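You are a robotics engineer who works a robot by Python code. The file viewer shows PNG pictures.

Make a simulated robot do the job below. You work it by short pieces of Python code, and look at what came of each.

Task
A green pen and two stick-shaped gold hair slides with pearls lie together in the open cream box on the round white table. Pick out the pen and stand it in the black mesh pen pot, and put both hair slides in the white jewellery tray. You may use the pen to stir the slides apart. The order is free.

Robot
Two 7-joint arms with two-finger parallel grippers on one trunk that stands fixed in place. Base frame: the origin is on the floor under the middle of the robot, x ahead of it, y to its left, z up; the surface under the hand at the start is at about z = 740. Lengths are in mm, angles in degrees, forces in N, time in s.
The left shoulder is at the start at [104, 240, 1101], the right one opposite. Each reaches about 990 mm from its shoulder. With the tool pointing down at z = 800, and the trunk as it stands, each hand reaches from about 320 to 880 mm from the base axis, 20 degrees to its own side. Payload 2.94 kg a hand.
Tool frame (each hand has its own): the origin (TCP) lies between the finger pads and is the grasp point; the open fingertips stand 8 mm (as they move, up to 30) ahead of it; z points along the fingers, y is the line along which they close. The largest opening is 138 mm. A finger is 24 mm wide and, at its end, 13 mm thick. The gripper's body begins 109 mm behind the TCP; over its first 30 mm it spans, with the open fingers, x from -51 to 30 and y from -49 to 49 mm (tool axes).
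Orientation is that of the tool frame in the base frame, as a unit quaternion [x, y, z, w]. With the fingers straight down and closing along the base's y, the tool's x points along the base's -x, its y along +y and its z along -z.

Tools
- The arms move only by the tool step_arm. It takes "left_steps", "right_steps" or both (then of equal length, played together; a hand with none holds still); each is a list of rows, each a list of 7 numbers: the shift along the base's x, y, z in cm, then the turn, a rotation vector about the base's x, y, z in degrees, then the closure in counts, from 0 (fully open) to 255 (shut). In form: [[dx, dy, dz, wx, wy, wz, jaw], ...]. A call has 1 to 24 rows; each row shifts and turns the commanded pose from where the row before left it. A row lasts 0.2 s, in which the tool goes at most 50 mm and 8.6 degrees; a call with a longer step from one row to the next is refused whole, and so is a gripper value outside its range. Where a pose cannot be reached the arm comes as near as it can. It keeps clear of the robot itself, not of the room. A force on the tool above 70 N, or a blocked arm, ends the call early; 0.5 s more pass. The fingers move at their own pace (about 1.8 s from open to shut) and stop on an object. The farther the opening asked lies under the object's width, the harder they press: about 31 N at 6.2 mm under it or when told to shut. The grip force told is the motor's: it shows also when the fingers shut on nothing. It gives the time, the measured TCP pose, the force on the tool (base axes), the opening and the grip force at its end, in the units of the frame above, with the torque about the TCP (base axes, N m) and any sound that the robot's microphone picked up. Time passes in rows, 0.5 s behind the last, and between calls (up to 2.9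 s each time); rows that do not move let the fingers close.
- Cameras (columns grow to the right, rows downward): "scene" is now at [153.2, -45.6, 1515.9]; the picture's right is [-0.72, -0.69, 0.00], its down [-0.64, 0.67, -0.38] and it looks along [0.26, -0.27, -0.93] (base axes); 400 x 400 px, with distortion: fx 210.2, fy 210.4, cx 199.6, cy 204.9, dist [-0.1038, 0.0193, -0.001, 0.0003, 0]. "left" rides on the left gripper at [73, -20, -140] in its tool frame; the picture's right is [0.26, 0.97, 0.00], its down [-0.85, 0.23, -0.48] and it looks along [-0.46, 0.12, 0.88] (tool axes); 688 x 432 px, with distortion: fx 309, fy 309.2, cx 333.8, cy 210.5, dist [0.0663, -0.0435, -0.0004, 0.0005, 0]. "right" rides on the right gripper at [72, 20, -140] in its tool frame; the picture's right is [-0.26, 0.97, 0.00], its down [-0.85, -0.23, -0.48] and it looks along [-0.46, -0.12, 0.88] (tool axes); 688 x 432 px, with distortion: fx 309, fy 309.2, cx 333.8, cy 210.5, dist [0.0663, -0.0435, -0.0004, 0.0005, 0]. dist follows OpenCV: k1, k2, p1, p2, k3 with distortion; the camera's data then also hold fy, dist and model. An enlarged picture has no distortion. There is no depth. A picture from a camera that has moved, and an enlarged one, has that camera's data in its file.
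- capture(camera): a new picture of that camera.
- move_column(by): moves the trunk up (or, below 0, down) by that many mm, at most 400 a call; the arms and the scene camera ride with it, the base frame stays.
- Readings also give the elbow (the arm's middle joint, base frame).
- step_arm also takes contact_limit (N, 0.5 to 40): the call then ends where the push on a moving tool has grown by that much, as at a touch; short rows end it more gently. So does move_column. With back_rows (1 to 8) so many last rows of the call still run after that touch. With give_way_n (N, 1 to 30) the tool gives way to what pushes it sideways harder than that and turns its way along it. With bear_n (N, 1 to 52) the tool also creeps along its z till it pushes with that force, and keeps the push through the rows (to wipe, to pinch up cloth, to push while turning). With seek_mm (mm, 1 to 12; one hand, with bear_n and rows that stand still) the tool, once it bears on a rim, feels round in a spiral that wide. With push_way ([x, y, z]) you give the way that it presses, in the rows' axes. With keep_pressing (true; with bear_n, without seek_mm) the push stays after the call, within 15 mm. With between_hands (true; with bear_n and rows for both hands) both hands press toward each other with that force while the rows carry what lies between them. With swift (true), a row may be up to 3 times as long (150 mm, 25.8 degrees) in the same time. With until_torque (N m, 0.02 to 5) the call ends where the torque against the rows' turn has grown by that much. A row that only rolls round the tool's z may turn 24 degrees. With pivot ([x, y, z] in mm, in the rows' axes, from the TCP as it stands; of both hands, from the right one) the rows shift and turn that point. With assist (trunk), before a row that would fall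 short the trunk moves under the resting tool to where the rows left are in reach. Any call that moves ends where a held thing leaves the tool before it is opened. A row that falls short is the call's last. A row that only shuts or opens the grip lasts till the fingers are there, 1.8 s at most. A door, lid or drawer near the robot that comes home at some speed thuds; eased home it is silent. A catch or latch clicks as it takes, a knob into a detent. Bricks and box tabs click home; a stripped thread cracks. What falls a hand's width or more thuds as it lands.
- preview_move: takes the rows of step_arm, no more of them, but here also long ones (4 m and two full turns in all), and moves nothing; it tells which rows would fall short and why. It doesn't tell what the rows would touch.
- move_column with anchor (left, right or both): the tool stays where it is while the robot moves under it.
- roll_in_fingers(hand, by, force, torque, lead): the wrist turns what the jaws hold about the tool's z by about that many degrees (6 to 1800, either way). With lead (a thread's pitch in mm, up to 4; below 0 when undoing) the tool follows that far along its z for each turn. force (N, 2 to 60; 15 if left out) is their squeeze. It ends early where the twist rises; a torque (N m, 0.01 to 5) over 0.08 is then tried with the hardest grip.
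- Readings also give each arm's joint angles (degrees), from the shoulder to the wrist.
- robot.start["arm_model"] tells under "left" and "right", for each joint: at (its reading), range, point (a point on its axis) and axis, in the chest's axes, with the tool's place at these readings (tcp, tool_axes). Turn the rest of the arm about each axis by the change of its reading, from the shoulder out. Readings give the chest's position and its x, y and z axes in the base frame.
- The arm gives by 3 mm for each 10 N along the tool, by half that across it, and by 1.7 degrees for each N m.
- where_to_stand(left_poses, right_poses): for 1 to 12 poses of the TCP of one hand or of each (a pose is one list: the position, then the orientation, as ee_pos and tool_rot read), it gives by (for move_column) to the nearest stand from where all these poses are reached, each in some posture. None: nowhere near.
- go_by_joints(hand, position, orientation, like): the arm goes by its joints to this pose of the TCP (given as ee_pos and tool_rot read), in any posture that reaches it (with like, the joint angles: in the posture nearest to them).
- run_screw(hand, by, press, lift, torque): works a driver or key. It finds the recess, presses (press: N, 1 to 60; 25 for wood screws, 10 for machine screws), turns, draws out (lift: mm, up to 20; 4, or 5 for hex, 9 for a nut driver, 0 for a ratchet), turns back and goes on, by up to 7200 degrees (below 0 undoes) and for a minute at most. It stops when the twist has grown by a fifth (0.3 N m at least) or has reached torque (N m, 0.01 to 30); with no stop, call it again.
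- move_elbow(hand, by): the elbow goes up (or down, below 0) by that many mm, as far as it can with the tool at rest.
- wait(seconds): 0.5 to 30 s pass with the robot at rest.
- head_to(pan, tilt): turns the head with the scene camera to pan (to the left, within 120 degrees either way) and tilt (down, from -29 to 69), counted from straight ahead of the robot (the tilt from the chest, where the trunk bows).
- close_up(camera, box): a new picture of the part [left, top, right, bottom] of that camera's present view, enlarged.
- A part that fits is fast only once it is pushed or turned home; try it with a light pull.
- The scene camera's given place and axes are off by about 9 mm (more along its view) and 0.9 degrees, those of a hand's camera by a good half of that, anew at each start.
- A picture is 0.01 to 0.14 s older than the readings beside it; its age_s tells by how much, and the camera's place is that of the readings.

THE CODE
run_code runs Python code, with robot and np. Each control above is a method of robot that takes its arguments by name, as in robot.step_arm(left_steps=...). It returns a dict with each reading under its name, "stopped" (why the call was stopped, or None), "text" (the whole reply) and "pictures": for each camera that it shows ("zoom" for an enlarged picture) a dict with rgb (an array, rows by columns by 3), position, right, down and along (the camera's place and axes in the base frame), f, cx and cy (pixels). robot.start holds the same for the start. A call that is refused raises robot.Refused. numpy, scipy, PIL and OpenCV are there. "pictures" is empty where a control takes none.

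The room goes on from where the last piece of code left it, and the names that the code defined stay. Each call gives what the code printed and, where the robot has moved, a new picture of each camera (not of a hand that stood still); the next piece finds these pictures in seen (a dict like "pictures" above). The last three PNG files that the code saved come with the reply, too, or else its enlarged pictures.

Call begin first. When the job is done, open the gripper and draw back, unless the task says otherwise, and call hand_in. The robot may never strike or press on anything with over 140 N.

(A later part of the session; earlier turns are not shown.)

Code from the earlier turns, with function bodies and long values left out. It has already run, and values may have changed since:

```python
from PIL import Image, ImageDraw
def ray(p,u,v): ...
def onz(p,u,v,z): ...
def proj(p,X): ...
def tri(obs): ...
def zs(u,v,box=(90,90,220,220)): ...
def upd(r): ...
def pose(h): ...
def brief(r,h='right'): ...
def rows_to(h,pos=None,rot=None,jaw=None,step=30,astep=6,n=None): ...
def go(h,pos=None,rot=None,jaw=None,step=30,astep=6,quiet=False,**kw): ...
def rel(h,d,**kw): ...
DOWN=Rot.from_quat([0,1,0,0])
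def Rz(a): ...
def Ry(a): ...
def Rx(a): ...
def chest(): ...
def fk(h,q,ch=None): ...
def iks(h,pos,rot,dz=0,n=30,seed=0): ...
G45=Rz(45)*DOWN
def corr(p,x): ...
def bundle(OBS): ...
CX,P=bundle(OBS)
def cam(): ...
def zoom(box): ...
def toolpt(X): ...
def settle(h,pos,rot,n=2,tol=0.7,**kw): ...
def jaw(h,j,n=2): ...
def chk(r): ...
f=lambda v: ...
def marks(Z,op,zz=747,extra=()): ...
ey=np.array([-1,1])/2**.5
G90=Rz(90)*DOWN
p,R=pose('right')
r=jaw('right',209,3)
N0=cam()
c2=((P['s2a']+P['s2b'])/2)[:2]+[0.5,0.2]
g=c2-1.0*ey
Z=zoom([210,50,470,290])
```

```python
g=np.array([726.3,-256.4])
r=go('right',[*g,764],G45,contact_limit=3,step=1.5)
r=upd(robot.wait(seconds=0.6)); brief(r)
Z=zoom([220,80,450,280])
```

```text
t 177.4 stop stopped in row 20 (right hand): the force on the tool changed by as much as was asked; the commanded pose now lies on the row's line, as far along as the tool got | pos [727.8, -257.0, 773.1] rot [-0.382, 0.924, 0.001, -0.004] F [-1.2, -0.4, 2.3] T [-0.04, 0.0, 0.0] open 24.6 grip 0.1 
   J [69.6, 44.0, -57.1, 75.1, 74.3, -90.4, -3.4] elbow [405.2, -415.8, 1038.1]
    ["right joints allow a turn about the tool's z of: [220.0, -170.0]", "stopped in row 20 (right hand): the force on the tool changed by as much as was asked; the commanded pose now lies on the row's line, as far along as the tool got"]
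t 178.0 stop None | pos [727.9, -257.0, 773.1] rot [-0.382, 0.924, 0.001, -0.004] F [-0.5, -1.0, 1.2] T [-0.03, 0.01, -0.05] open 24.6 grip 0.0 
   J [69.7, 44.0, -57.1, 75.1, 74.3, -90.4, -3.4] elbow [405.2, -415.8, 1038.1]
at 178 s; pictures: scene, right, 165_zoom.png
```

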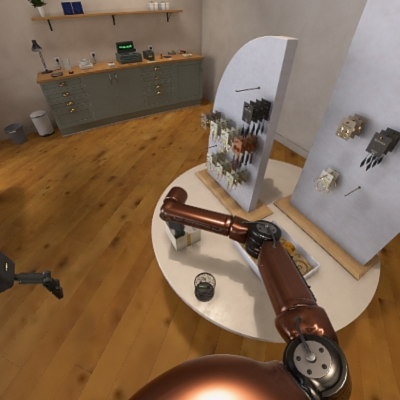

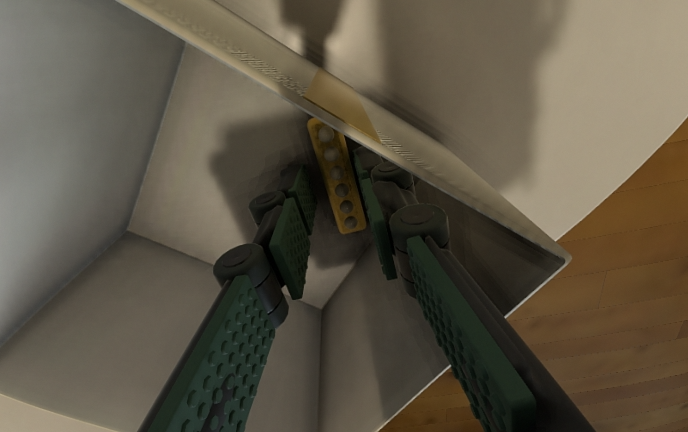

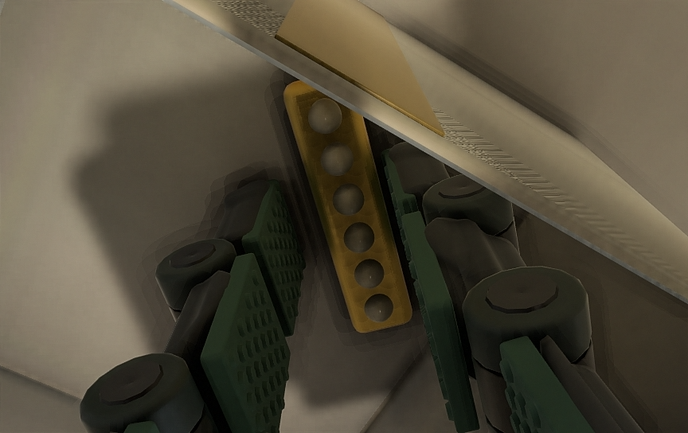

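```python
r=jaw('right',237,3)
chk(rel('right',[*(-5*ey),14],step=3))
Zb=zoom([260,100,420,250])
r=upd(robot.wait(seconds=4)); brief(r)
Zc=zoom([260,100,420,250])
```

```text
t 179.5 stop None | pos [727.5, -257.0, 772.8] rot [-0.382, 0.924, 0.001, -0.004] F [-0.3, 0.0, 1.0] T [0.0, -0.02, -0.01] open 15.9 grip 31.2 
   J [69.6, 44.1, -57.1, 75.2, 74.3, -90.5, -3.3] elbow [406.4, -418.1, 1041.3]
    ["right joints allow a turn about the tool's z of: [220.0, -170.0]"]
t 180.9 stop None | pos [730.7, -260.0, 787.4] rot [-0.382, 0.924, 0.0, -0.004] F [-0.2, 0.3, -0.3] T [0.01, 0.02, 0.0] open 15.9 grip 30.6 
   J [70.6, 44.5, -56.6, 74.9, 74.9, -91.6, -3.8] elbow [406.9, -414.0, 1048.0]
    ["right joints allow a turn about the tool's z of: [220.0, -170.0]"]
t 184.9 stop None | pos [730.7, -259.8, 787.1] rot [-0.382, 0.924, 0.001, -0.005] F [-0.1, 0.0, -0.2] T [-0.01, -0.02, 0.02] open 15.9 grip 31.1 
   J [70.6, 44.4, -56.6, 74.9, 74.9, -91.6, -3.8] elbow [406.9, -414.0, 1048.0]
at 185 s; pictures: scene, right, 169_zoom.png, 171_zoom.png
```

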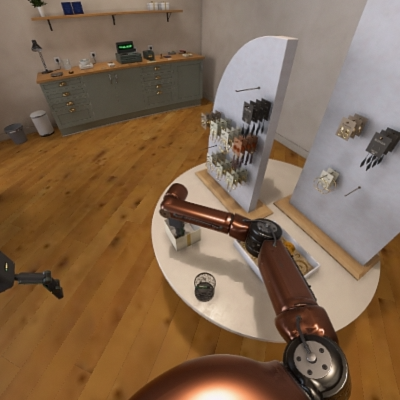

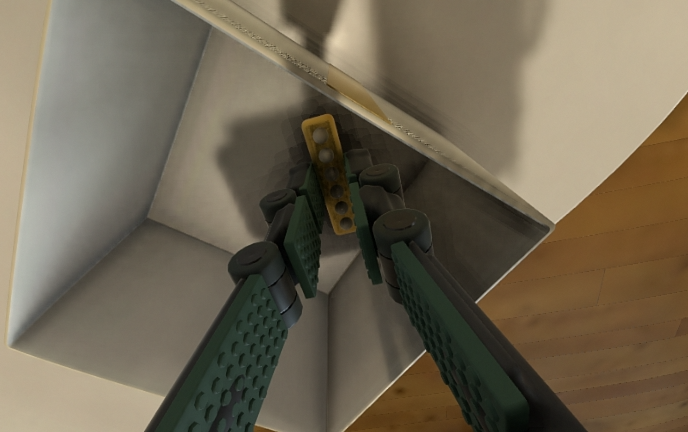

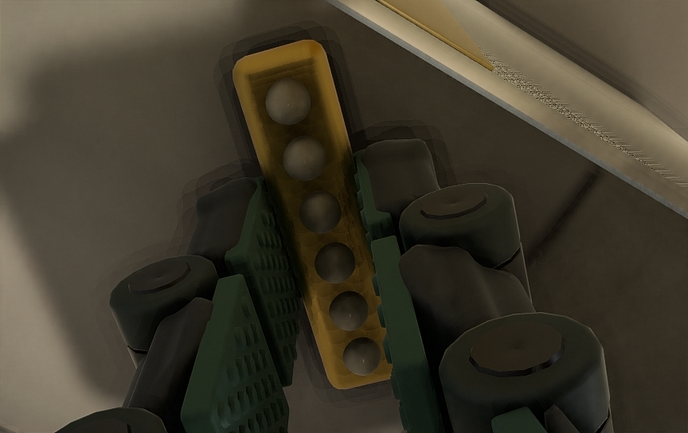

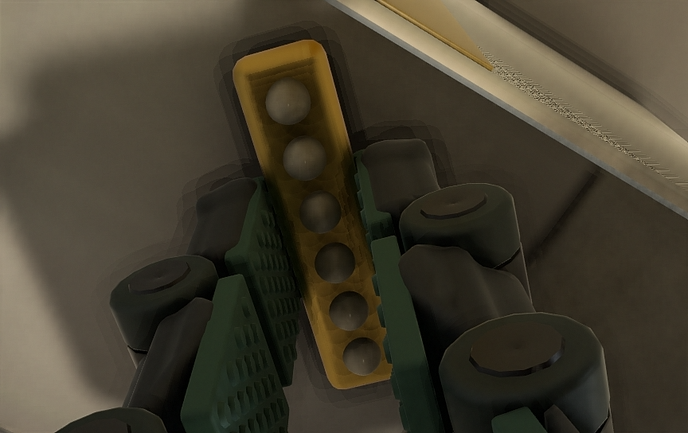

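```python
chk(go('right',[745,-275,820],G45,step=8))
chk(go('right',[748,-280,900],G45,step=12))
chk(go('right',[610,-370,900],Rz(65)*DOWN,step=15))
chk(go('right',[432,-526,885],G90,step=15))
chk(go('right',[430,-526,825],G90,step=10,contact_limit=3))
upd(robot.wait(seconds=0.5))
Z=zoom([130,0,550,300]); p,R=pose('right')
marks(Z,25,747,[[p[0]+dx,p[1]+dy,747] for dx in (-8,8) for dy in (-34,34)])
```

```text
t 186.3 stop None | pos [744.0, -275.7, 819.5] rot [-0.383, 0.924, 0.001, 0.0] F [0.1, 0.0, 0.6] T [-0.01, 0.02, 0.01] open 15.9 grip 30.7 
   J [73.2, 45.2, -55.3, 72.0, 76.2, -93.4, -6.6] elbow [410.3, -412.5, 1065.3]
    ["right joints allow a turn about the tool's z of: [200.0, -160.0]"]
t 188.3 stop None | pos [749.1, -279.4, 900.7] rot [-0.383, 0.924, 0.0, 0.001] F [0.6, -0.6, -0.1] T [0.01, 0.03, 0.01] open 15.9 grip 30.1 
   J [78.7, 47.0, -52.4, 71.8, 79.1, -100.3, -6.9] elbow [419.9, -413.6, 1105.4]
    ["right joints allow a turn about the tool's z of: [180.0, -160.0]"]
t 191.3 stop None | pos [608.9, -369.8, 898.5] rot [-0.537, 0.844, -0.003, 0.0] F [0.8, 0.3, 0.0] T [0.01, 0.02, 0.03] open 15.9 grip 30.7 
   J [62.9, 72.0, -45.3, 106.2, 87.7, -97.8, -18.5] elbow [302.0, -551.7, 1109.0]
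    ["right joints allow a turn about the tool's z of: [190.0, -150.0]"]
t 195.0 stop None | pos [432.4, -528.5, 885.3] rot [-0.707, 0.708, 0.003, -0.001] F [0.5, 0.5, 0.3] T [-0.01, -0.02, -0.02] open 15.9 grip 31.0 
   J [35.8, 113.4, -41.2, 124.0, 103.5, -68.4, -61.9] elbow [103.0, -595.7, 1264.6]
    ["right joints allow a turn about the tool's z of: [230.0, -110.0]"]
t 197.7 stop None | pos [430.4, -524.8, 825.2] rot [-0.706, 0.708, 0.0, 0.001] F [0.2, 0.1, -0.9] T [0.0, 0.03, 0.02] open 15.9 grip 31.3 
   J [31.5, 108.9, -44.4, 124.7, 94.9, -63.2, -58.2] elbow [114.5, -606.2, 1236.7]
    ["right joints allow a turn about the tool's z of: [230.0, -110.0]"]
at 198 s; pictures: scene, right, a.png
```

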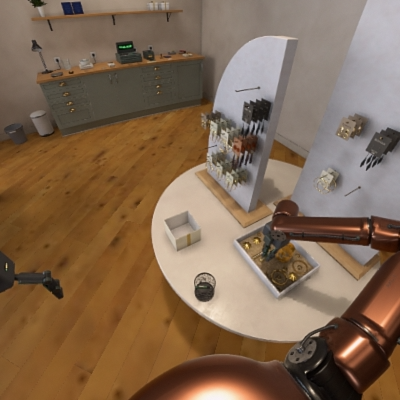

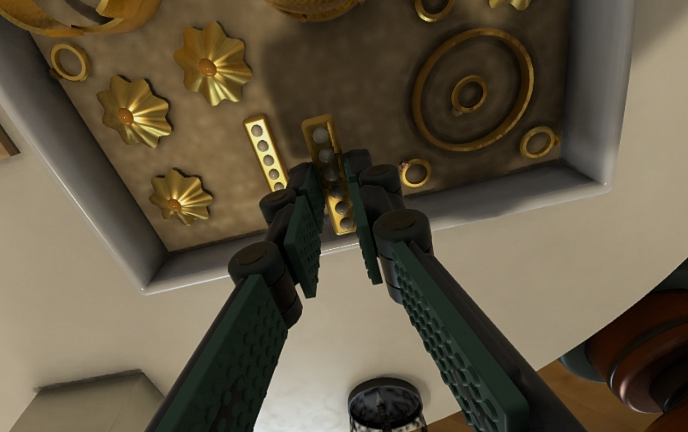

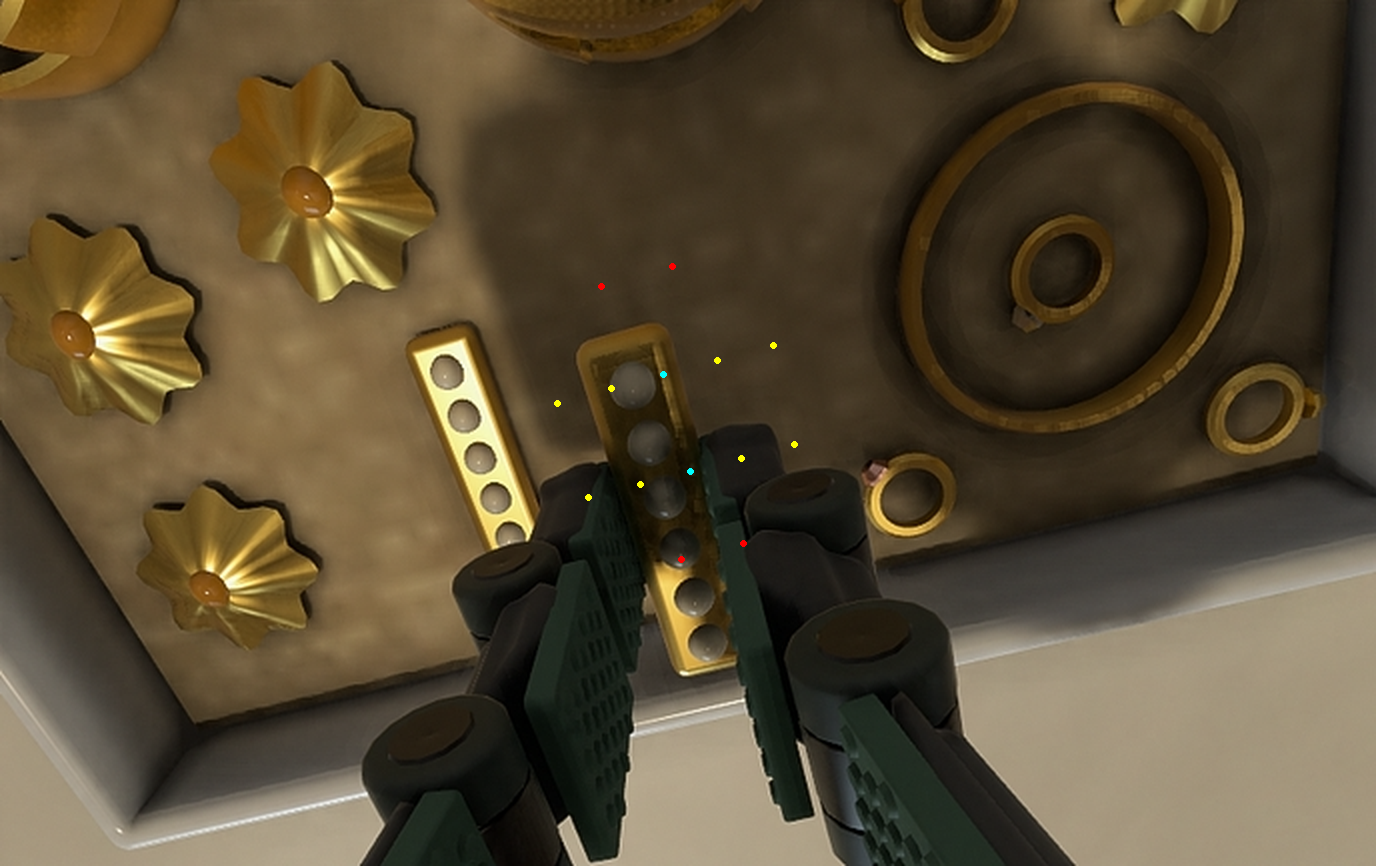

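```python
chk(go('right',[431,-527,788],G90,step=6,contact_limit=3))
r=go('right',[431,-527,770],G90,step=1.2,contact_limit=2.5)
assert pose('right')[0][2]<779
r=jaw('right',209,3)
chk(go('right',[431,-527,810],G90,step=6))
chk(go('right',[440,-515,900],G90,step=15))
upd(robot.wait(seconds=1))
Z=zoom([150,0,520,240])
```

```text
t 200.3 stop None | pos [431.3, -525.4, 788.5] rot [0.709, -0.705, 0.002, 0.0] F [-0.7, 0.0, 1.1] T [-0.04, 0.01, 0.0] open 15.9 grip 30.9 
   J [29.2, 105.1, -46.2, 123.4, 89.7, -61.2, -57.2] elbow [122.5, -611.1, 1210.5]
    ["right joints allow a turn about the tool's z of: [220.0, -110.0]"]
t 203.3 stop stopped in row 12 (right hand): the force on the tool changed by as much as was asked; the commanded pose now lies on the row's line, as far along as the tool got | pos [430.8, -526.2, 776.3] rot [0.709, -0.705, 0.002, 0.001] F [-0.1, 0.1, 1.5] T [-0.07, 0.03, 0.03] open 15.9 grip 30.9 
   J [28.6, 103.9, -46.7, 122.8, 88.1, -60.8, -56.9] elbow [122.8, -612.8, 1202.0]
    ["right joints allow a turn about the tool's z of: [220.0, -110.0]", "stopped in row 12 (right hand): the force on the tool changed by as much as was asked; the commanded pose now lies on the row's line, as far along as the tool got"]
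t 204.3 stop None | pos [431.2, -526.4, 776.3] rot [-0.707, 0.708, -0.001, 0.0] F [0.5, -0.2, 0.0] T [-0.01, 0.04, -0.02] open 25.0 grip 0.1 
   J [28.6, 103.9, -46.7, 122.8, 88.1, -60.9, -56.4] elbow [122.8, -612.8, 1202.0]
    ["right joints allow a turn about the tool's z of: [220.0, -110.0]"]
t 205.9 stop None | pos [430.7, -527.9, 810.8] rot [-0.707, 0.708, 0.0, 0.001] F [-0.2, 0.3, 1.1] T [0.02, 0.0, 0.0] open 25.0 grip 0.1 
   J [30.1, 107.4, -44.8, 123.9, 92.9, -62.4, -57.9] elbow [116.3, -610.2, 1226.0]
    ["right joints allow a turn about the tool's z of: [230.0, -110.0]"]
t 207.9 stop None | pos [438.8, -517.0, 900.5] rot [0.71, -0.704, -0.002, 0.0] F [-0.5, 0.6, -0.8] T [0.02, -0.02, 0.01] open 25.0 grip 0.1 
   J [36.3, 112.2, -38.2, 124.3, 103.9, -71.5, -60.4] elbow [105.0, -595.3, 1259.6]
    ["right joints allow a turn about the tool's z of: [230.0, -110.0]"]
at 209 s; pictures: scene, right, 187_zoom.png
```

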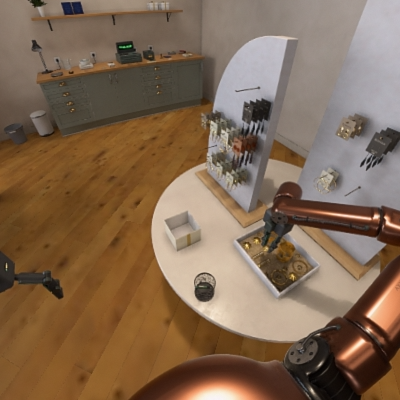

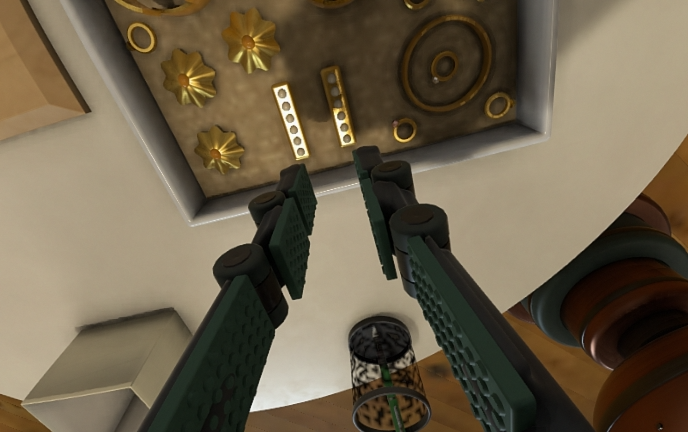

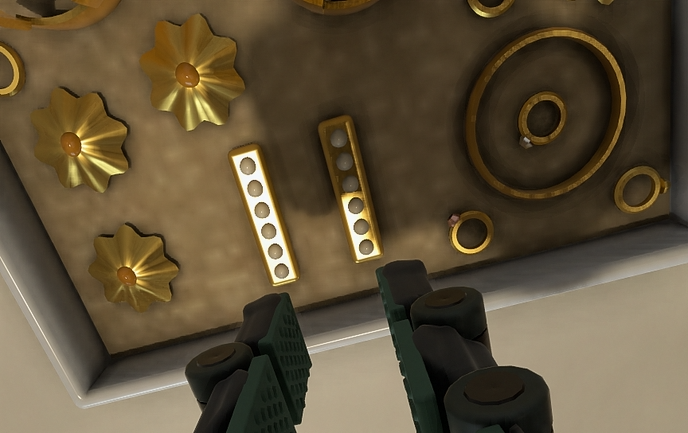

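```python
chk(go('right',[470,-430,1000],Rz(50)*DOWN,step=25))
chk(go('right',[480,-400,1060],DOWN,jaw=0,step=25))
r=upd(robot.wait(seconds=3)); brief(r)
W=cam()
for n in ('nr','nl','fl','fr'): print(n,proj(W,P[n]))
print('pot',proj(W,[453.8,-230,837]))
Image.fromarray(W['rgb']).resize((1376,864),Image.LANCZOS).save('a.png')
z=robot.close_up(camera='scene',box=[150,195,330,315])['pictures']['zoom']
Image.fromarray(z['rgb']).resize((900,900),Image.LANCZOS).save('b.png')
```

```text
t 210.7 stop None | pos [470.6, -430.3, 998.9] rot [-0.419, 0.908, -0.005, -0.001] F [0.5, 0.0, -0.6] T [-0.03, -0.01, 0.02] open 25.0 grip 0.1 
   J [51.4, 99.6, -27.6, 125.5, 107.7, -95.5, -4.2] elbow [162.1, -605.7, 1212.9]
    ["right joints allow a turn about the tool's z of: [170.0, -170.0]"]
t 213.0 stop None | pos [479.1, -398.5, 1059.3] rot [-0.001, 1.0, 0.002, 0.003] F [0.3, 0.4, 0.9] T [0.01, 0.02, -0.03] open 137.8 grip 0.1 
   J [64.1, 93.9, -28.1, 122.3, 112.5, -105.7, 51.0] elbow [199.5, -596.1, 1211.8]
    ["right joints allow a turn about the tool's z of: [120.0, -220.0]"]
t 216.0 stop None | pos [479.0, -398.3, 1059.3] rot [-0.001, 1.0, 0.002, 0.003] F [0.5, -0.1, -0.2] T [0.0, -0.01, -0.01] open 137.8 grip 0.1 
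   J [64.1, 93.9, -28.1, 122.4, 112.5, -105.7, 51.0] elbow [199.5, -596.1, 1211.8]
nr [408.58 247.5 ]
nl [508.74 228.22]
fl [508.64 298.54]
fr [421.75 313.62]
pot [493.74  32.52]
at 216 s; pictures: scene, right, a.png, b.png
```

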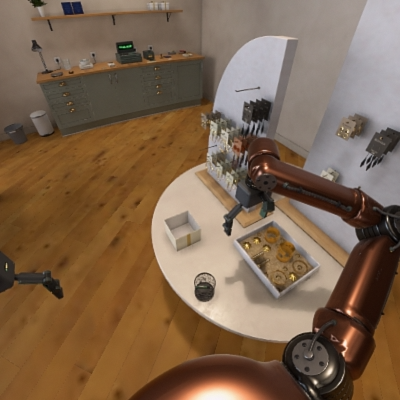

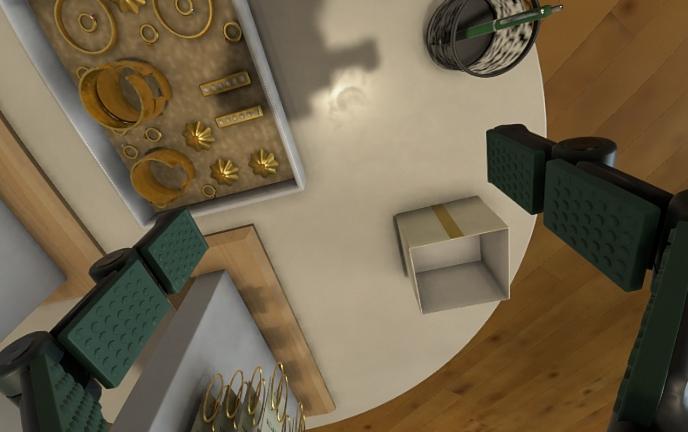

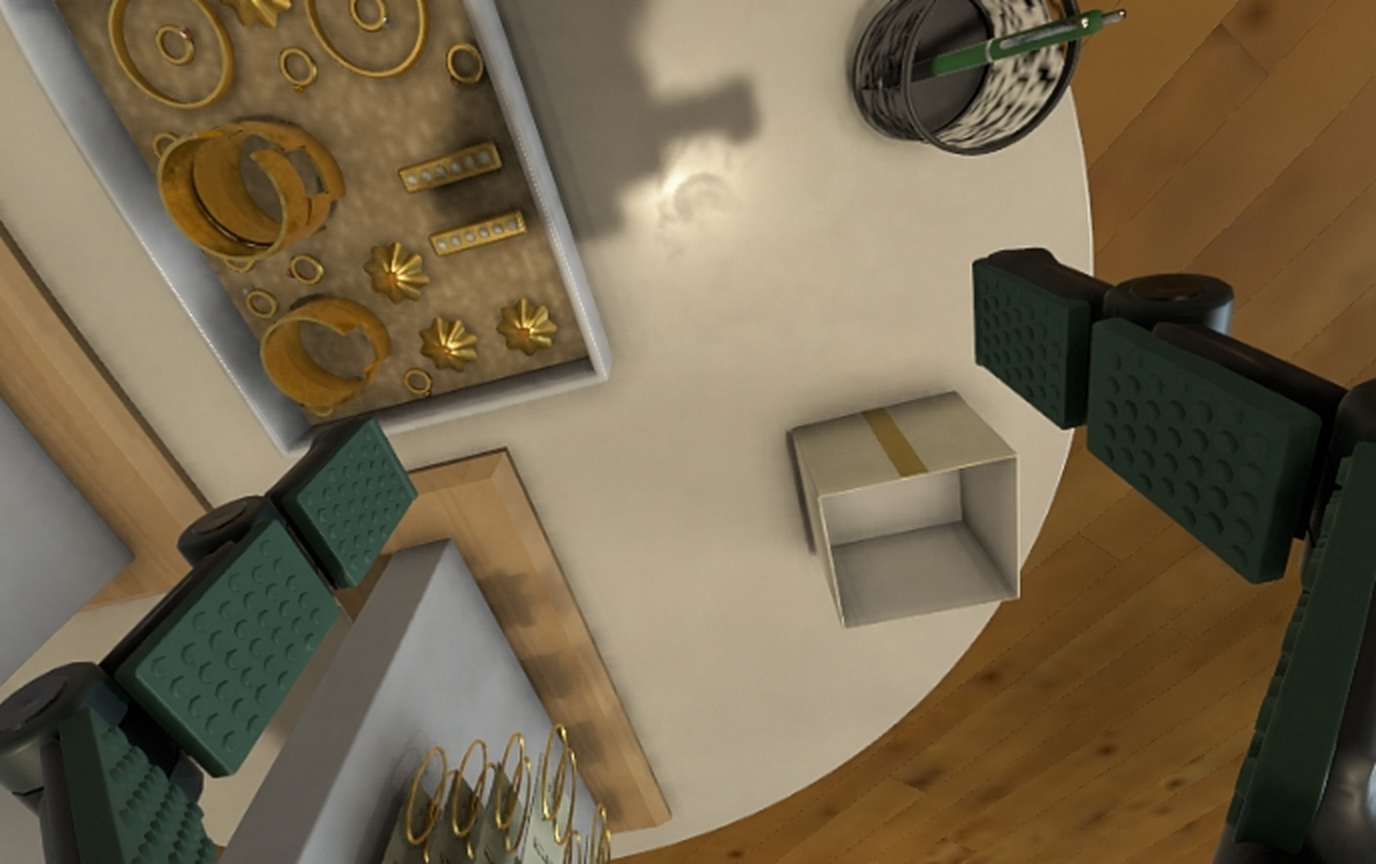

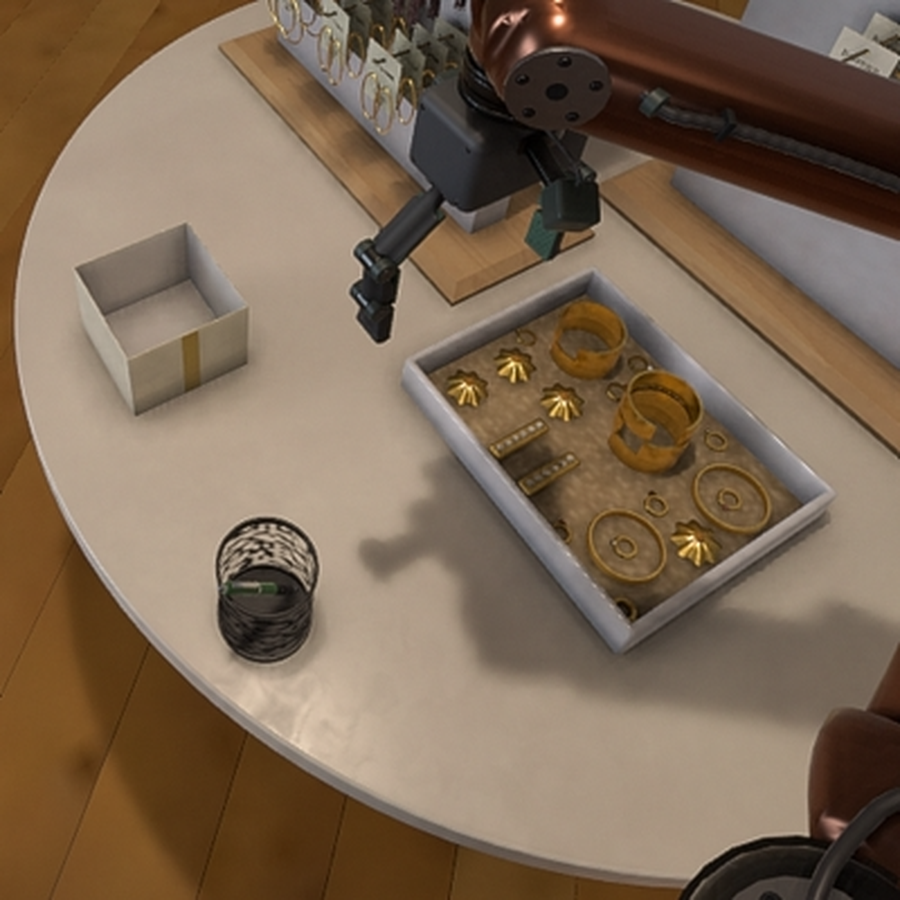

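Request:
hand_in()

```text
Handed in.
```

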